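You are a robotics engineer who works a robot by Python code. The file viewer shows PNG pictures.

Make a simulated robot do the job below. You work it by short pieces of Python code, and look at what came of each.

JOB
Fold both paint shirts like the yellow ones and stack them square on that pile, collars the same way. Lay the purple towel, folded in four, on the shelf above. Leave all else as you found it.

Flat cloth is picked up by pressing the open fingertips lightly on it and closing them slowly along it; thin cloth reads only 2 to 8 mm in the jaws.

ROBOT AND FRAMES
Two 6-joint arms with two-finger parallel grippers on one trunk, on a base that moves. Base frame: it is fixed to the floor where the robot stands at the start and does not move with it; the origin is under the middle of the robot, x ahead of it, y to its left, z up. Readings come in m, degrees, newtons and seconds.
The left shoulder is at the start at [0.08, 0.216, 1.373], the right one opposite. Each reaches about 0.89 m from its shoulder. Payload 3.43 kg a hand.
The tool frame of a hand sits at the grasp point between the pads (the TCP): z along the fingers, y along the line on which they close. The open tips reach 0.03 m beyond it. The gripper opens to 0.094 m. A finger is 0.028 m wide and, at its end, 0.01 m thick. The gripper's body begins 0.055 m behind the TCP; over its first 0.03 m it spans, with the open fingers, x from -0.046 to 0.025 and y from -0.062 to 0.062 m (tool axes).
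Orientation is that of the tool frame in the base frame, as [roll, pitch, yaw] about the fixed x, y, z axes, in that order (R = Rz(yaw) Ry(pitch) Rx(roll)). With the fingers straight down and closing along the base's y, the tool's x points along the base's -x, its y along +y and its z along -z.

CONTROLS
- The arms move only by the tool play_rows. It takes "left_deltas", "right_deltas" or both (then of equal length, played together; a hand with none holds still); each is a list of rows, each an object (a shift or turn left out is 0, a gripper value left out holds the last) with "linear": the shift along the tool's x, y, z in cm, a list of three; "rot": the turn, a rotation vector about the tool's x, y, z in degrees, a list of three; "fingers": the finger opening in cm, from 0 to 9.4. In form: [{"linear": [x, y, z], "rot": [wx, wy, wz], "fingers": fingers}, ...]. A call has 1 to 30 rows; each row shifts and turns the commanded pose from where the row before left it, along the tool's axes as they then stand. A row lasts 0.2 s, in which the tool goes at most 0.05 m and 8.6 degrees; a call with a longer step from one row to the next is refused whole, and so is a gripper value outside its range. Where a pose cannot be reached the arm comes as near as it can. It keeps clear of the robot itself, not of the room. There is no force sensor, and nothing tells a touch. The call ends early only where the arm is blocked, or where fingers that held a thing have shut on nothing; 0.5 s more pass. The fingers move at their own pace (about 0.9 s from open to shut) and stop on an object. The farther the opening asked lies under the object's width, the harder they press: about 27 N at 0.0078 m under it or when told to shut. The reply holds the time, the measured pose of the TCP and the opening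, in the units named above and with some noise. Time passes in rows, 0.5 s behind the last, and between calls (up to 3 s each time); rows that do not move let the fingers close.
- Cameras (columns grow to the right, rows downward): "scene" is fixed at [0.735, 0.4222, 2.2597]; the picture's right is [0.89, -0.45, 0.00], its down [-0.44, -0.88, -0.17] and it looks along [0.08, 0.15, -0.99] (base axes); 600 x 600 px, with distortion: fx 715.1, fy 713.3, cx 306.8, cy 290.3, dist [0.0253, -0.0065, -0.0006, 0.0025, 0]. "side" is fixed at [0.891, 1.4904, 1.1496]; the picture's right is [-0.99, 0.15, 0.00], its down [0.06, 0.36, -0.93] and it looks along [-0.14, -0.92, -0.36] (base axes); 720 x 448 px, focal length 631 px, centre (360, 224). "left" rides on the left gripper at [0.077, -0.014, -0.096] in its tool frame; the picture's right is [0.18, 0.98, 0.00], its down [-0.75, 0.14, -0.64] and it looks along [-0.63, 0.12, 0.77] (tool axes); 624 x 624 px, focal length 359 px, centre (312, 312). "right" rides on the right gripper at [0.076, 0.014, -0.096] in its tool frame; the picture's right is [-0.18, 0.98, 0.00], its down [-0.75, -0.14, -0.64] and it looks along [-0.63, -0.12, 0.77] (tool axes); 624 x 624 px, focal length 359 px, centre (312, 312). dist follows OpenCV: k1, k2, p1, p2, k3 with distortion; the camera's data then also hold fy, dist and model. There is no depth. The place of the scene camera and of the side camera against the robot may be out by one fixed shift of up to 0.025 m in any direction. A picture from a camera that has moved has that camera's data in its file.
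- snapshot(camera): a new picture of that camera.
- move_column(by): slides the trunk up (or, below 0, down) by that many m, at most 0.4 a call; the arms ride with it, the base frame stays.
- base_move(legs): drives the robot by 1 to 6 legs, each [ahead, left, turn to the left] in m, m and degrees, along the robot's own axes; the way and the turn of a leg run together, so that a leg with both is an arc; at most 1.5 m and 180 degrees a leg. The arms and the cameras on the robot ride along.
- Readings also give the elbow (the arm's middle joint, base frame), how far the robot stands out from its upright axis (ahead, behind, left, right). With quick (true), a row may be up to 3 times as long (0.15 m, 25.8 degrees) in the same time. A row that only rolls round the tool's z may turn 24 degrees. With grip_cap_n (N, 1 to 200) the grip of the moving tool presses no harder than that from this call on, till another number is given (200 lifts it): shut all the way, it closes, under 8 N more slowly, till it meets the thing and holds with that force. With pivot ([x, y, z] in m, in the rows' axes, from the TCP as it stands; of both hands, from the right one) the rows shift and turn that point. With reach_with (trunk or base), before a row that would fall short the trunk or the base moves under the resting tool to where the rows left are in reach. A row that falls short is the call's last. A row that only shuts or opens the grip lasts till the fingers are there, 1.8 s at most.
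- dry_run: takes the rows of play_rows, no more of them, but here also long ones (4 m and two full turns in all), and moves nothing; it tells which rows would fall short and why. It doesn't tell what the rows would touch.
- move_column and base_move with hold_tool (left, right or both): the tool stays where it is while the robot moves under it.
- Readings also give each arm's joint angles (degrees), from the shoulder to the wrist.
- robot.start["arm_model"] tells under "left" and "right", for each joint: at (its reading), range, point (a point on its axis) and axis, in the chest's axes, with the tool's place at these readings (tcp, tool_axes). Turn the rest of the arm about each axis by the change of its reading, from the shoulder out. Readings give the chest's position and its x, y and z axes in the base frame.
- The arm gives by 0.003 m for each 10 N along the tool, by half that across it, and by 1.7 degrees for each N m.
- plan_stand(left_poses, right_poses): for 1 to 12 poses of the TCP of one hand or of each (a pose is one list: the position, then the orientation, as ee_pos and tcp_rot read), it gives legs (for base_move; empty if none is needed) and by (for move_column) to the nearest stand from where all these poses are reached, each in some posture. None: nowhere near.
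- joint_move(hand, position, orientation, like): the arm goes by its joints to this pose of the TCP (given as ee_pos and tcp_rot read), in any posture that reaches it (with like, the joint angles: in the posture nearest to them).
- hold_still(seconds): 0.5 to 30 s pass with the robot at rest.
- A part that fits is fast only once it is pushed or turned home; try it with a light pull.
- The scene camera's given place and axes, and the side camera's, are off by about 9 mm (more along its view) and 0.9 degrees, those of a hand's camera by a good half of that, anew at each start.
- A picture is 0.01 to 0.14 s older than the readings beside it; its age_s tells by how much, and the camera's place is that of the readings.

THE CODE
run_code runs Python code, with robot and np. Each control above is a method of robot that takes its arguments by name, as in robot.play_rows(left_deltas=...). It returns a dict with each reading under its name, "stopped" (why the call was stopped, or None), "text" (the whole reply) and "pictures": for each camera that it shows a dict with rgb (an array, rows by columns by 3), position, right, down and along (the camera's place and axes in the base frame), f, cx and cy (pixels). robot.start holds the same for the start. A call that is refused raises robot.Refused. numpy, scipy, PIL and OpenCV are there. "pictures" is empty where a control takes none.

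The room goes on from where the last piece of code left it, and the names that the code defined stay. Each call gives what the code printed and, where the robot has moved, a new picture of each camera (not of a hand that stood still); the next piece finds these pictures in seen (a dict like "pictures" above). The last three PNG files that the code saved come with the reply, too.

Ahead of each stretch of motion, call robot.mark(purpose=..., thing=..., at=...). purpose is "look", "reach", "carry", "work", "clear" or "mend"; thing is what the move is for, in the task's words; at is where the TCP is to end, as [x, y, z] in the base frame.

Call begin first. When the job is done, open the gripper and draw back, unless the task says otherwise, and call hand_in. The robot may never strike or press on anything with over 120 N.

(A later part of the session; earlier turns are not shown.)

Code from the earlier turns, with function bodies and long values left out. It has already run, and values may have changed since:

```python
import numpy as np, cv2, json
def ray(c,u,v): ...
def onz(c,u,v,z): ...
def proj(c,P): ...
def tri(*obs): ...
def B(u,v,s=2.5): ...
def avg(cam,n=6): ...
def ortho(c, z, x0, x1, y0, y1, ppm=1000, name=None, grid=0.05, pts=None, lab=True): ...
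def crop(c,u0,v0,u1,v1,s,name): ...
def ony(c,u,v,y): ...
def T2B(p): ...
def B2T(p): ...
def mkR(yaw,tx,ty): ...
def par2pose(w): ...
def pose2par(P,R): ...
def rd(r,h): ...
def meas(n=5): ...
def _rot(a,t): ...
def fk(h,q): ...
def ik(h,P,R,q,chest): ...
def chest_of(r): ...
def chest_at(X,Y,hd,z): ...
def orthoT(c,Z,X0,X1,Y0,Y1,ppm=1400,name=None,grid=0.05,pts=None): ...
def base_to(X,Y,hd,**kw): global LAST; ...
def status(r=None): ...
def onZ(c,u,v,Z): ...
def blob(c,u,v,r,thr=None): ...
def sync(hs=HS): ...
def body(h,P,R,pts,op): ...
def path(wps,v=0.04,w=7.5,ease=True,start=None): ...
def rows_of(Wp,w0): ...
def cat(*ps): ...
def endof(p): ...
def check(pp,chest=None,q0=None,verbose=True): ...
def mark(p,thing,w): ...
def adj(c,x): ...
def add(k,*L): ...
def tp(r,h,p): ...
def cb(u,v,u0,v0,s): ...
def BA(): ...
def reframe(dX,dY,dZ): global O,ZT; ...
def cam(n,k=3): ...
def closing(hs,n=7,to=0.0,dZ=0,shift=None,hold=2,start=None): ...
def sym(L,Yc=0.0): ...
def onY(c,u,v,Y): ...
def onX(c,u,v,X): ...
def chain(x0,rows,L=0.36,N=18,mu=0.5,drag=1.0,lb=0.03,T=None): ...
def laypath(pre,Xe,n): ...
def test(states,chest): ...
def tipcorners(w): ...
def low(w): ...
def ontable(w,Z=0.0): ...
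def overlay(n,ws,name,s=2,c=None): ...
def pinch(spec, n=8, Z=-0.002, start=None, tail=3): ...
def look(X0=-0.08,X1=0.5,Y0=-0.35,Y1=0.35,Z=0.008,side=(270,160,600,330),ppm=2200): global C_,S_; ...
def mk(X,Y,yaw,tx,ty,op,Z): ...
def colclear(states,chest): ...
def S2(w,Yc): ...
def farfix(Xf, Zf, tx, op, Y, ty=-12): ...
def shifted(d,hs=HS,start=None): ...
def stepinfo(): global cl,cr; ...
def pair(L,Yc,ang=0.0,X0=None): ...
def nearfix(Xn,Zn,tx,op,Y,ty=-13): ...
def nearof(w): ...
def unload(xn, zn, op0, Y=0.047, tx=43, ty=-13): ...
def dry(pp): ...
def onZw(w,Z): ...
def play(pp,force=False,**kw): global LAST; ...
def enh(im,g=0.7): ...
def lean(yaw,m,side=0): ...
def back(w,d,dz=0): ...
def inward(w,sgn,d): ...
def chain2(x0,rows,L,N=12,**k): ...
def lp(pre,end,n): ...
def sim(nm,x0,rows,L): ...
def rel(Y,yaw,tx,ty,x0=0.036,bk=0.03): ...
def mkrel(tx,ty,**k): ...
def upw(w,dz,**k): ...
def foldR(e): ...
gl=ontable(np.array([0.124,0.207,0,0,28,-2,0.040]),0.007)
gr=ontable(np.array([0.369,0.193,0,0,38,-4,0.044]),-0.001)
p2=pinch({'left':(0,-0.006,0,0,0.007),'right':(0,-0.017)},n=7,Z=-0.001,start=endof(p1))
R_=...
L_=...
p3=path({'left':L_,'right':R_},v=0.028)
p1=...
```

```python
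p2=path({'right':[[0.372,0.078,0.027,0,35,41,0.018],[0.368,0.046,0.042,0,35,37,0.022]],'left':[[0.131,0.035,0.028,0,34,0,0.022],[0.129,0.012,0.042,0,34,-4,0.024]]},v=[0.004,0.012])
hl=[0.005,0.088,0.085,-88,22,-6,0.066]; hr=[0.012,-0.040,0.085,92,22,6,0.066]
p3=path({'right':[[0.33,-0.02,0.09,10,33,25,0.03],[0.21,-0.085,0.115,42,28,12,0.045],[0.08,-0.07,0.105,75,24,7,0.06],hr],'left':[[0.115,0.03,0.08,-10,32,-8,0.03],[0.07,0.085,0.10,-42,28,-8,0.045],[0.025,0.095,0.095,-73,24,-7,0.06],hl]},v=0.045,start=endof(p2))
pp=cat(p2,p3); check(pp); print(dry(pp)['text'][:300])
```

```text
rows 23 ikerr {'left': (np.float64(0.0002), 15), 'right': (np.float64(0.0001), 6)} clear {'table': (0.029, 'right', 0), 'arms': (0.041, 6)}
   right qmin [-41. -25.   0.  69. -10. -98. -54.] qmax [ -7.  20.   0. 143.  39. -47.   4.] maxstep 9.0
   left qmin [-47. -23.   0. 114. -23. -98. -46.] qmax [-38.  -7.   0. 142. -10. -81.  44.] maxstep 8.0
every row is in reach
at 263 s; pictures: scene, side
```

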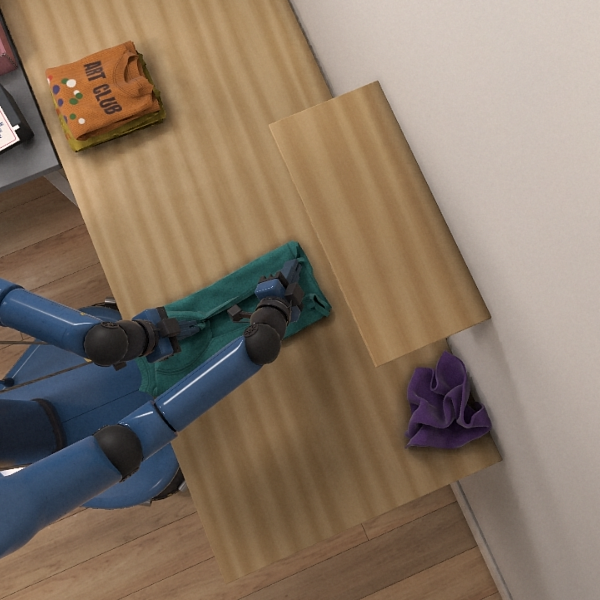

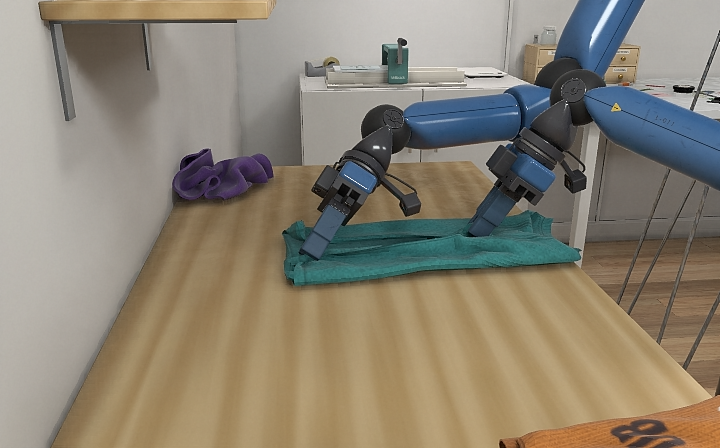

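```python
mark('clear','teal paint shirt: let the left flap go',endof(p2)['left'])
play(p2)
mark('reach','teal paint shirt: shoulders for the cross fold',hl)
play(p3); look()
```

```text
rows 7 ikerr {'left': (np.float64(0.0001), 5), 'right': (np.float64(0.0001), 6)} clear {'table': (0.029, 'right', 0), 'arms': (0.041, 6)}
   right qmin [-14.  17.   0.  69.  33. -55.  -1.] qmax [-11.  20.   0.  78.  39. -47.   3.] maxstep 3.0
   left qmin [-47.  -8.   0. 114. -23. -82.  43.] qmax [-45.  -7.   0. 116. -21. -81.  44.] maxstep 1.0
right at [ 0.3676  0.0449  0.0415  0.0069 34.6243 37.0857] err mm [-0.4 -1.1 -0.5] [ 0.  -0.4  0.1] open 0.0202
left at [ 0.1292  0.0109  0.0421 -0.2178 33.8161 -4.0937] err mm [ 0.2 -1.1  0.1] [-0.2 -0.2 -0.1] open 0.0229
t 265.3 chest 1.3125
rows 16 ikerr {'left': (np.float64(0.0002), 8), 'right': (np.float64(0.0), 15)} clear {'arms': (0.046, 15)}
   right qmin [-41. -25.   0.  83. -10. -98. -54.] qmax [ -7.  16.   0. 143.  29. -59.   4.] maxstep 9.0
   left qmin [-47. -23.   0. 118. -20. -98. -46.] qmax [-38.  -7.   0. 142. -10. -83.  41.] maxstep 8.0
right at [ 0.0116 -0.0406  0.0852 92.0594 22.1432  5.929 ] err mm [-0.4 -0.6  0.2] [ 0.1  0.1 -0.1] open 0.0651
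left at [  0.0055   0.0878   0.0852 -88.0549  21.9162  -5.611 ] err mm [ 0.5 -0.2  0.2] [-0.1 -0.1  0.4] open 0.0649
t 269.1 chest 1.3125
at 269 s; pictures: scene, right, left, side, top.png, a.png
```

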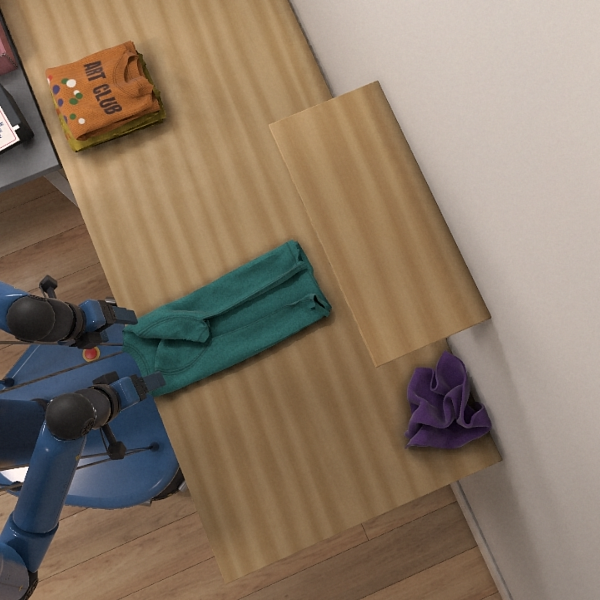

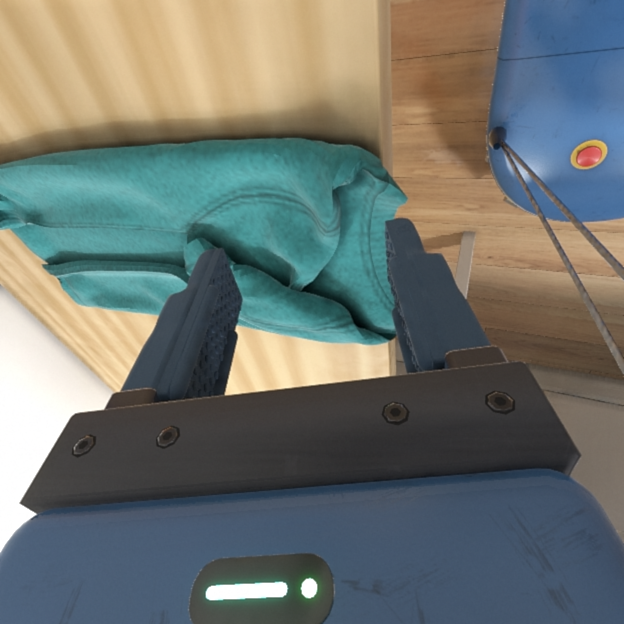

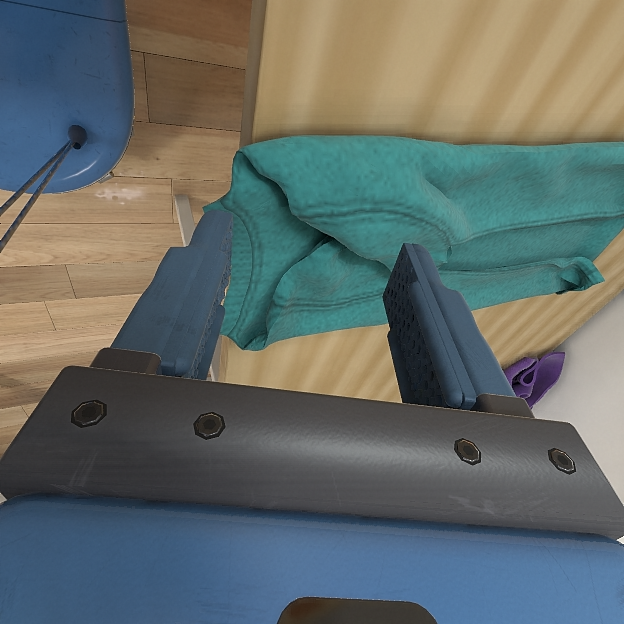

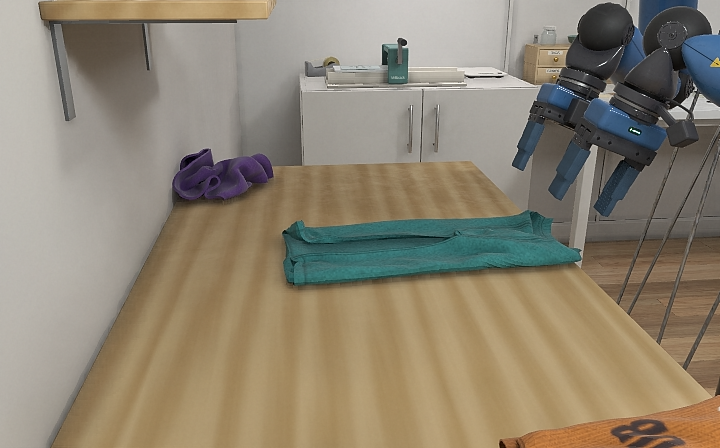

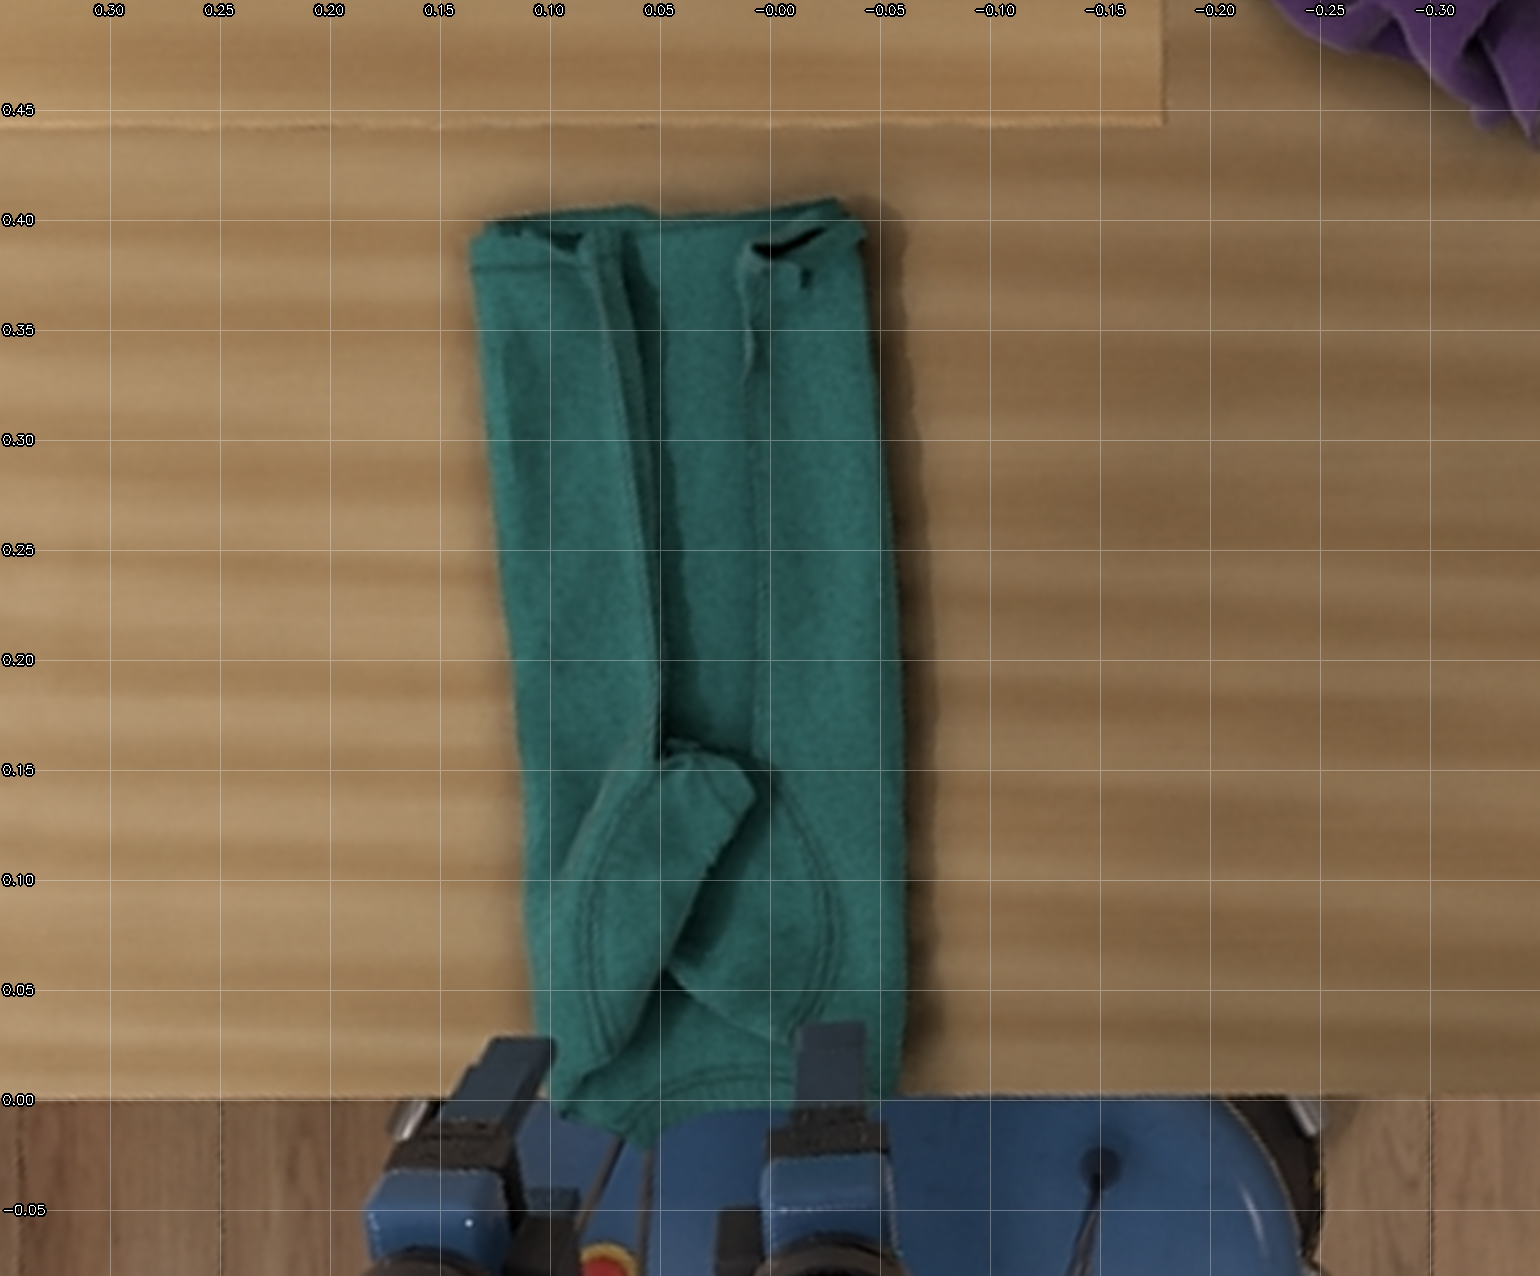

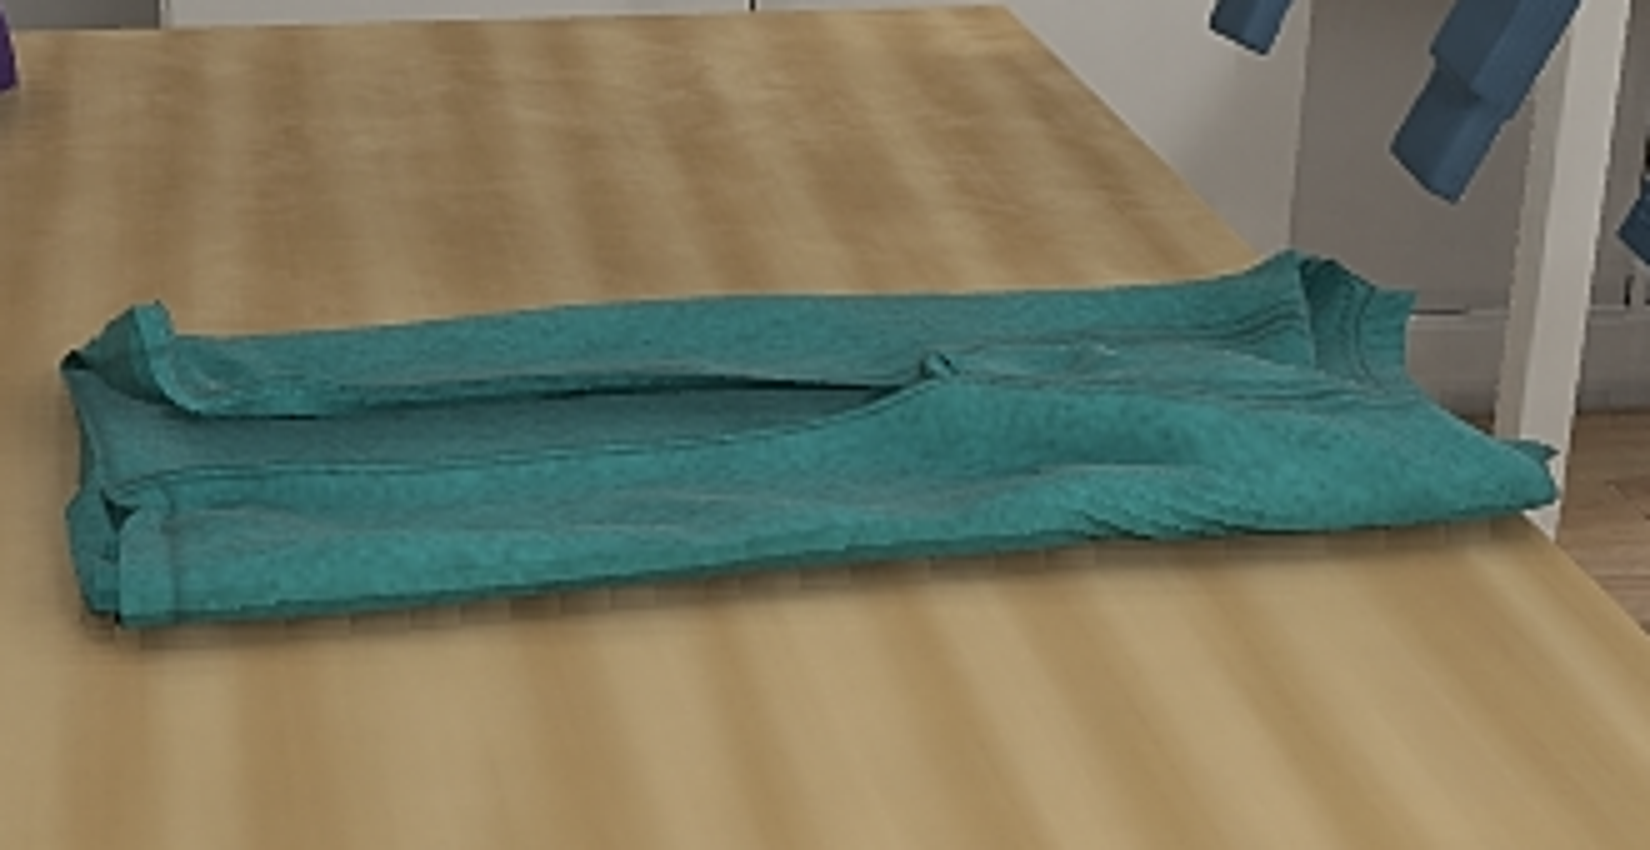

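```python
def ff(Xf,Zf,tx,op,Y,yaw,ty):
    t=np.radians(tx); return np.array([Xf-op/2*np.cos(t),Y,Zf-op/2*np.sin(t),yaw,tx,ty,op])
spec={'left':(0.033,0.079,-87,-8),'right':(0.037,-0.037,93,8)}
A={h:ff(s[0],0.009,16,0.068,*s[1:]) for h,s in spec.items()}
p1=path({h:[upw(A[h],0.035),A[h]] for h in A},v=[0.03,0.014])
ops=[0.060,0.052,0.044,0.036,0.028,0.020,0.012,0.004,0,0,0]
geo=[(0.068,16),(0.060,14),(0.052,10),(0.044,7),(0.036,7),(0.028,9),(0.020,11),(0.012,13),(0.008,15),(0.008,16),(0.008,16)]
p2={}
for h,s in spec.items():
    L=[]
    for i,(o,(g,t)) in enumerate(zip(ops,geo)):
        w=ff(s[0]-0.0005*i,0.009,t,g,*s[1:])
        if g<=0.046:
            w2=ontable(w,0.0008); w[2]=w2[2] if g<0.04 else max(w[2],w2[2])
        w[2]+=0.00011*(i%2); w[6]=o; L.append(w)
    p2[h]=np.array(L)
for w,(g,t) in zip(p2['left'],geo):
    x=w.copy(); x[6]=g; tc=np.array(tipcorners(x)); tc=tc.reshape(-1,3); print(w.round(4), 'near X',np.sort(tc[:,0])[:4].round(3),'minZ',tc[:,2].min().round(4))
pp=cat(p1,p2); check(pp); print(dry(pp)['text'][:300])
overlay('left',[A['left']],'l.png'); overlay('right',[A['right']],'r.png')
```

```text
[  0.0003   0.079   -0.0004 -87.      16.      -8.       0.06  ] near X [-0.041 -0.041 -0.034 -0.033] minZ -0.0138
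[  0.0034   0.079    0.0019 -87.      14.      -8.       0.052 ] near X [-0.035 -0.034 -0.027 -0.026] minZ -0.0092
[  0.0064   0.079    0.0045 -87.      10.      -8.       0.044 ] near X [-0.029 -0.028 -0.021 -0.02 ] minZ -0.0032
[  0.0097   0.079    0.0064 -87.       7.      -8.       0.036 ] near X [-0.022 -0.021 -0.014 -0.013] minZ 0.001
[  0.0131   0.079    0.0058 -87.       7.      -8.       0.028 ] near X [-0.014 -0.013 -0.006 -0.005] minZ 0.0008
[  0.0167   0.079    0.0062 -87.       9.      -8.       0.02  ] near X [-0.007 -0.005  0.001  0.002] minZ 0.0009
[  0.0202   0.079    0.0062 -87.      11.      -8.       0.012 ] near X [0.001 0.002 0.009 0.01 ] minZ 0.0008
[  0.0237   0.079    0.0061 -87.      13.      -8.       0.004 ] near X [0.009 0.01  0.016 0.017] minZ 0.0009
[  0.0251   0.079    0.006  -87.      15.      -8.       0.    ] near X [0.012 0.013 0.02  0.021] minZ 0.0008
[  0.0247   0.079    0.0064 -87.      16.      -8.       0.    ] near X [0.012 0.013 0.019 0.02 ] minZ 0.0009
[  0.0242   0.079    0.0062 -87.      16.      -8.       0.    ] near X [0.011 0.012 0.019 0.02 ] minZ 0.0008
rows 17 ikerr {'left': (np.float64(0.0002), 4), 'right': (np.float64(0.0002), 4)} clear {'arms': (0.042, 16)}
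   left qmin [-45. -24.   0. 125.  -9. -97. -52.] qmax [-35. -17.   0. 139.   3. -86. -45.] maxstep 5.0
   right qmin [-39. -27.   0. 127.  -8. -97. -63.] qmax [-29. -19.   0. 140.   3. -85. -54.] maxstep 5.0
every row is in reach
at 269 s; pictures: scene, side, l.png, r.png
```

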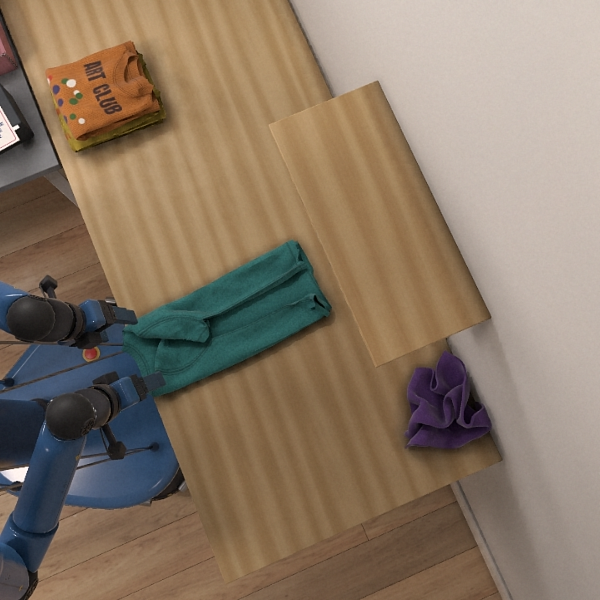

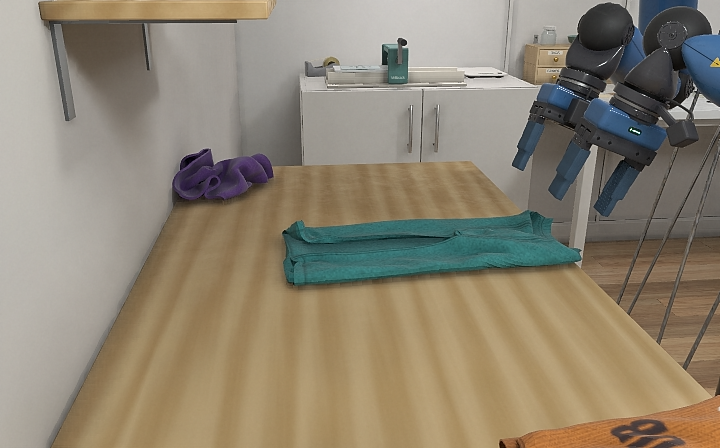

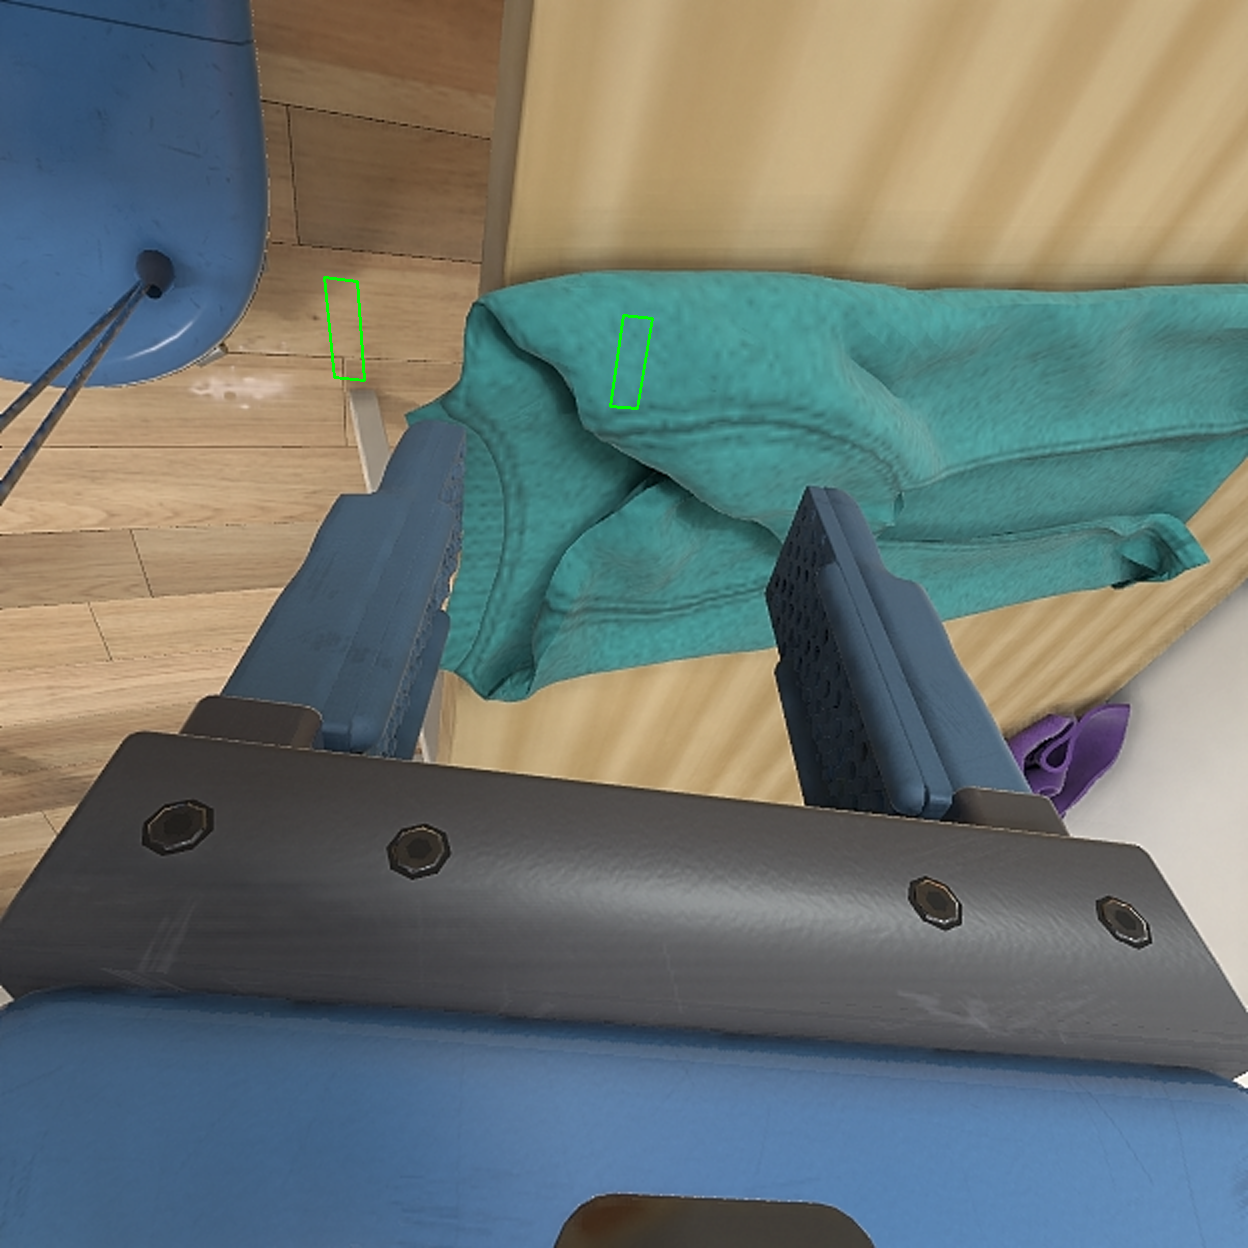

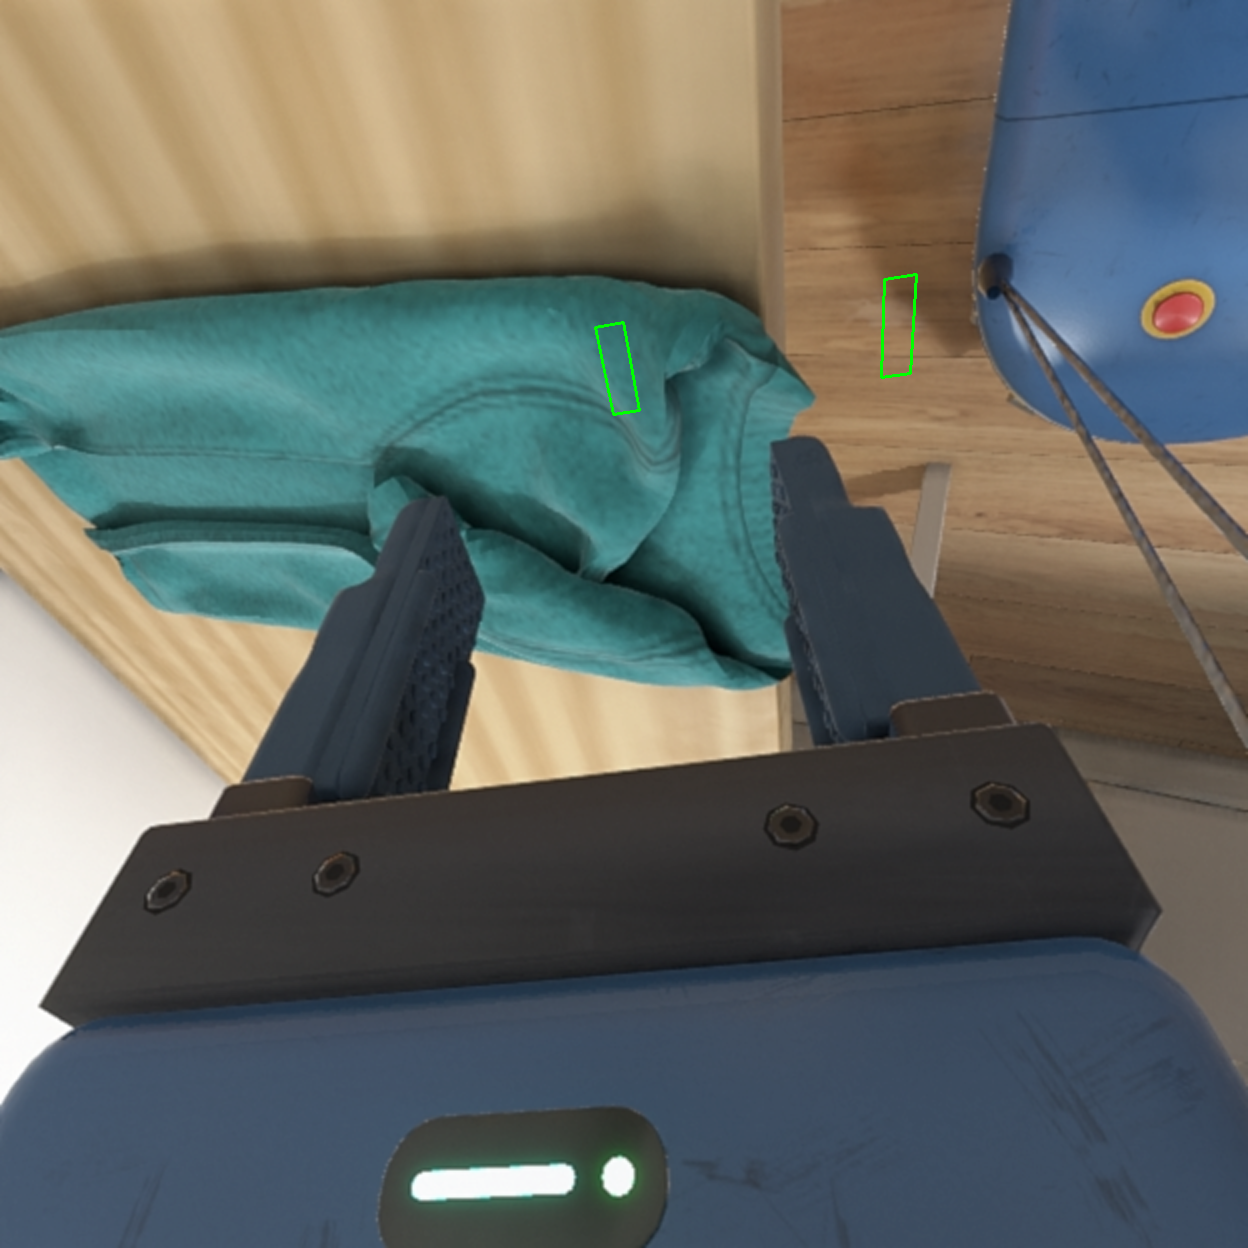

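```python
geo=[(0.068,16,0.009),(0.060,16,0.009),(0.052,14.5,0.009),(0.044,12.5,0.009),(0.036,11,0.0095),(0.028,11,None),(0.020,13,None),(0.012,15,None),(0.008,16,None),(0.008,17,None),(0.008,17,None)]
p2={}
for h,s in spec.items():
    L=[]
    for i,(o,(g,t,zf)) in enumerate(zip(ops,geo)):
        w=ff(s[0]-0.0004*i,zf or 0.009,t,g,*s[1:])
        if zf is None: w=ontable(w,0.0003)
        w[2]+=0.00011*(i%2); w[6]=o; L.append(w)
    p2[h]=np.array(L)
mark('reach','teal paint shirt: shoulders for the cross fold',p2['left'][-1])
play(cat(p1,p2)); look(side=(430,150,640,300))
```

```text
rows 17 ikerr {'left': (np.float64(0.0002), 4), 'right': (np.float64(0.0002), 4)} clear {'arms': (0.042, 16)}
   left qmin [-45. -24.   0. 126.  -9. -97. -51.] qmax [-37. -19.   0. 139.  -0. -86. -45.] maxstep 4.0
   right qmin [-39. -27.   0. 128.  -8. -95. -62.] qmax [-31. -21.   0. 140.   1. -85. -54.] maxstep 4.0
left at [  0.0219   0.0785   0.009  -87.0396  17.4002  -7.9416] err mm [-3.3 -0.5  3. ] [-0.   0.4  0.1] open 0.0048
right at [ 0.0082 -0.0382  0.0037 92.3654 13.4088  7.9309] err mm [-21.   -1.2  -2.1] [-0.6 -3.6 -0.1] open 0.0183
t 273.5 chest 1.3126
at 274 s; pictures: scene, right, left, side, top.png, a.png
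```

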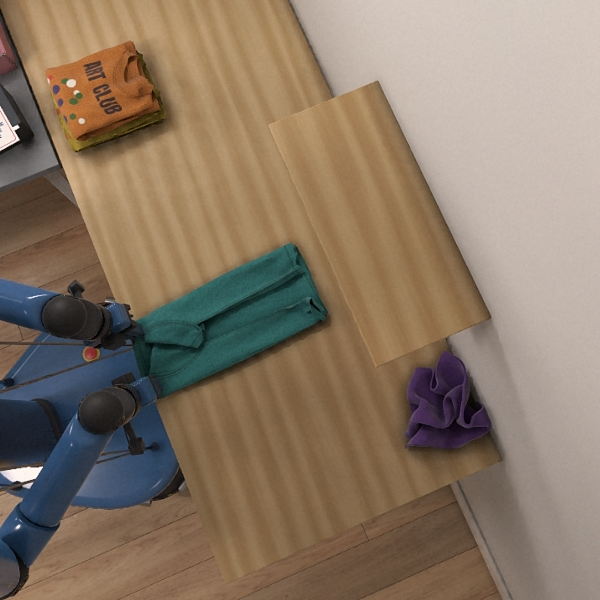

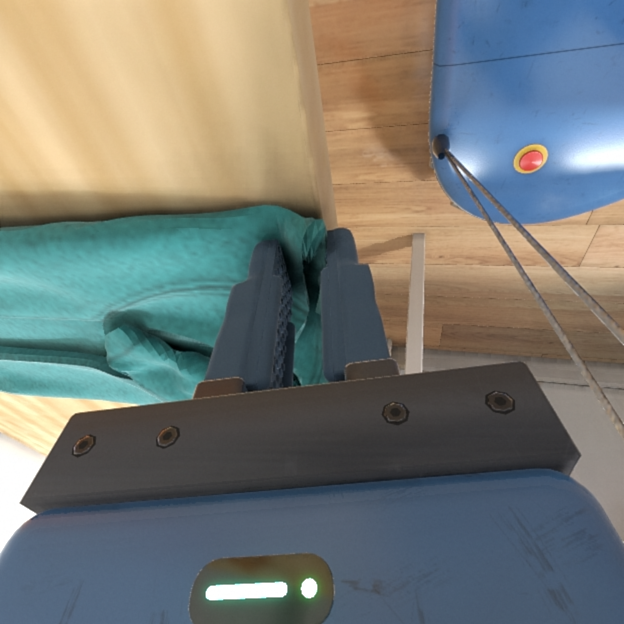

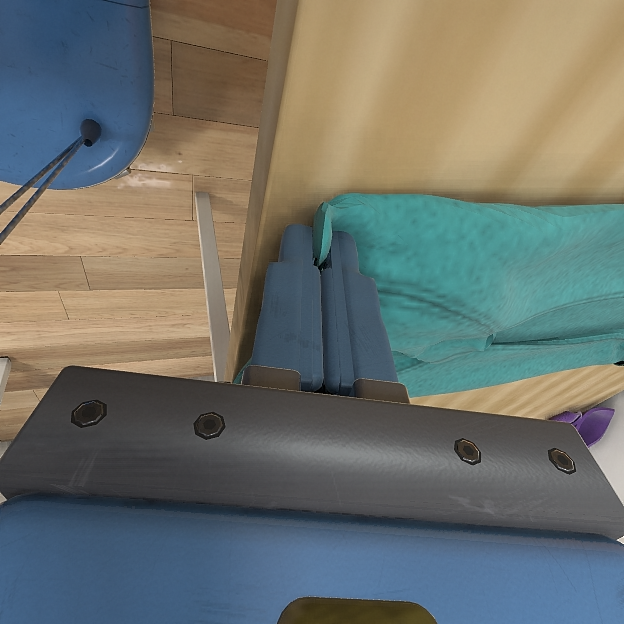

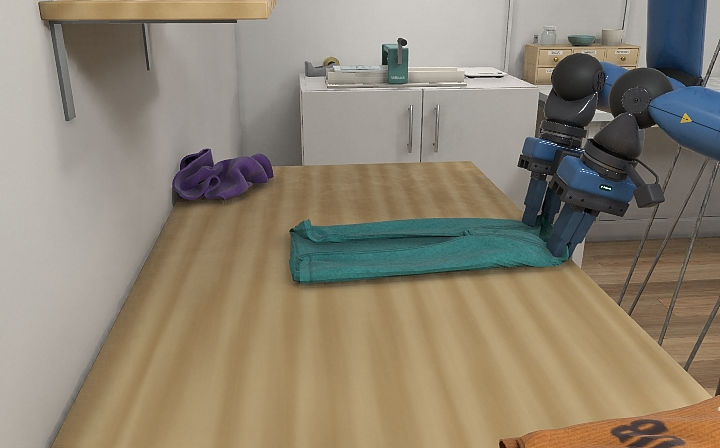

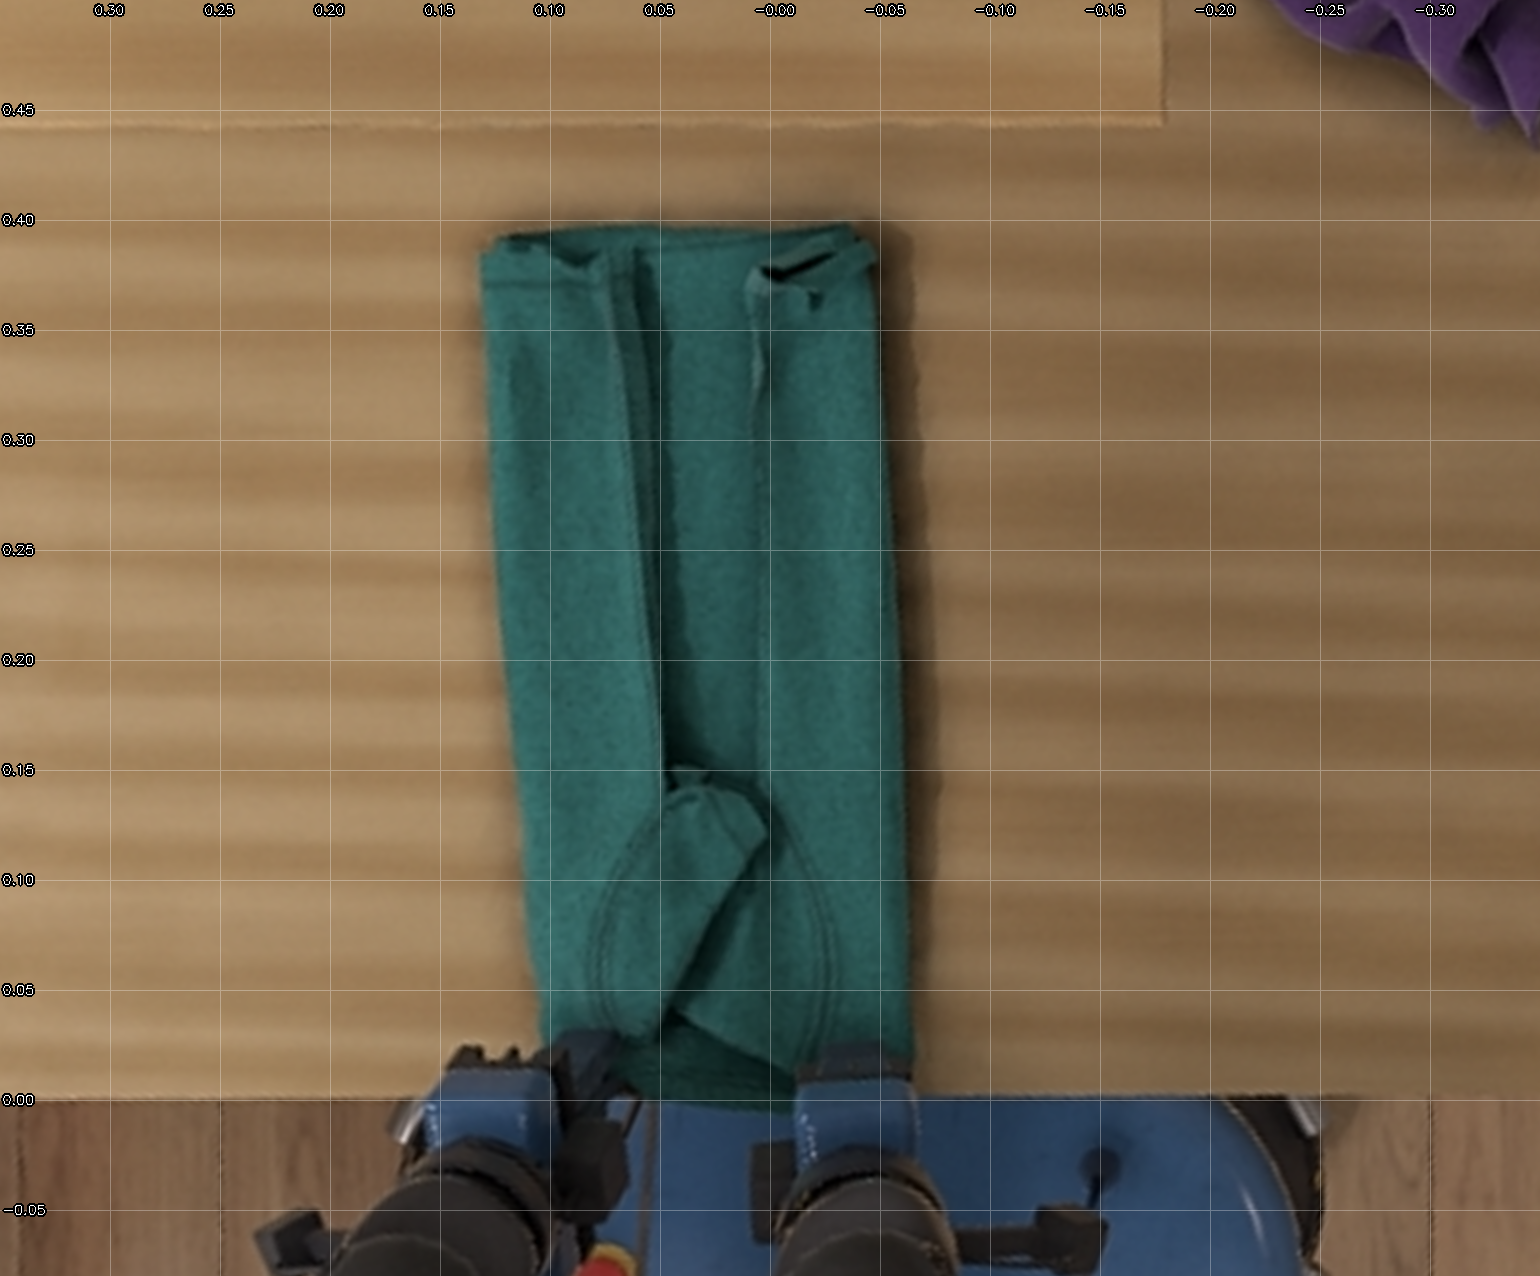

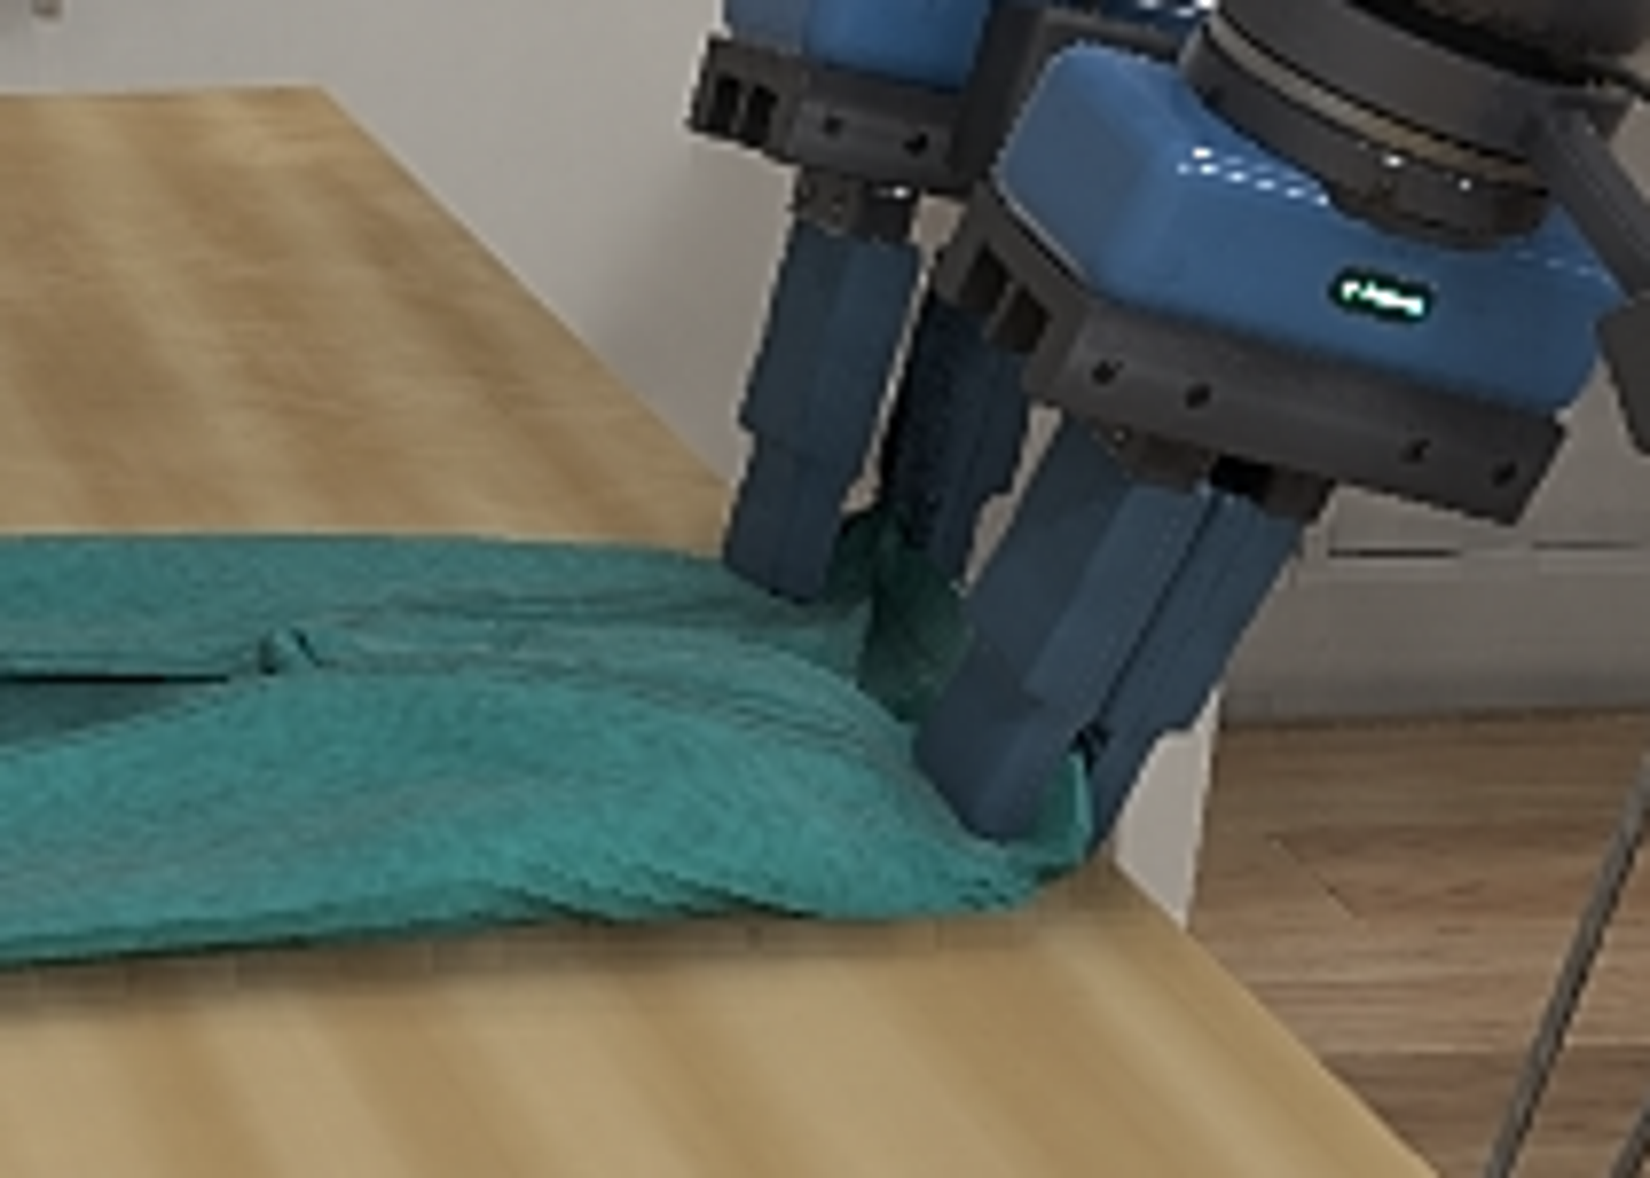

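```python
R_=np.array([[0.018,-0.0375,0.0055,93,15,8,0],[0.0105,-0.0375,0.0055,93,14,8,0],[0.0105,-0.0375,0.0085,93,14,8,0],[0.012,-0.0375,0.0100,93,14,8,0],[0.014,-0.0375,0.0095,93,15,8,0],[0.015,-0.0375,0.009,93,16,8,0]])
mark('mend','teal paint shirt: free the right finger from the table edge',R_[-1])
play({'right':R_}); look(side=(430,150,640,300))
```

```text
rows 6 ikerr {'left': (np.float64(0.0001), 0), 'right': (np.float64(0.0002), 0)} clear {'arms': (0.042, 0)}
   right qmin [-34. -24.   0. 128.  -2. -89. -60.] qmax [-32. -24.   0. 129.  -1. -87. -59.] maxstep 1.0
right at [ 0.014  -0.0375  0.0099 92.9047 16.0211  8.1224] err mm [-1.   0.   0.9] [-0.1  0.   0.1] open 0.0044
t 275.0 chest 1.3126
at 275 s; pictures: scene, right, left, side, top.png, a.png
```

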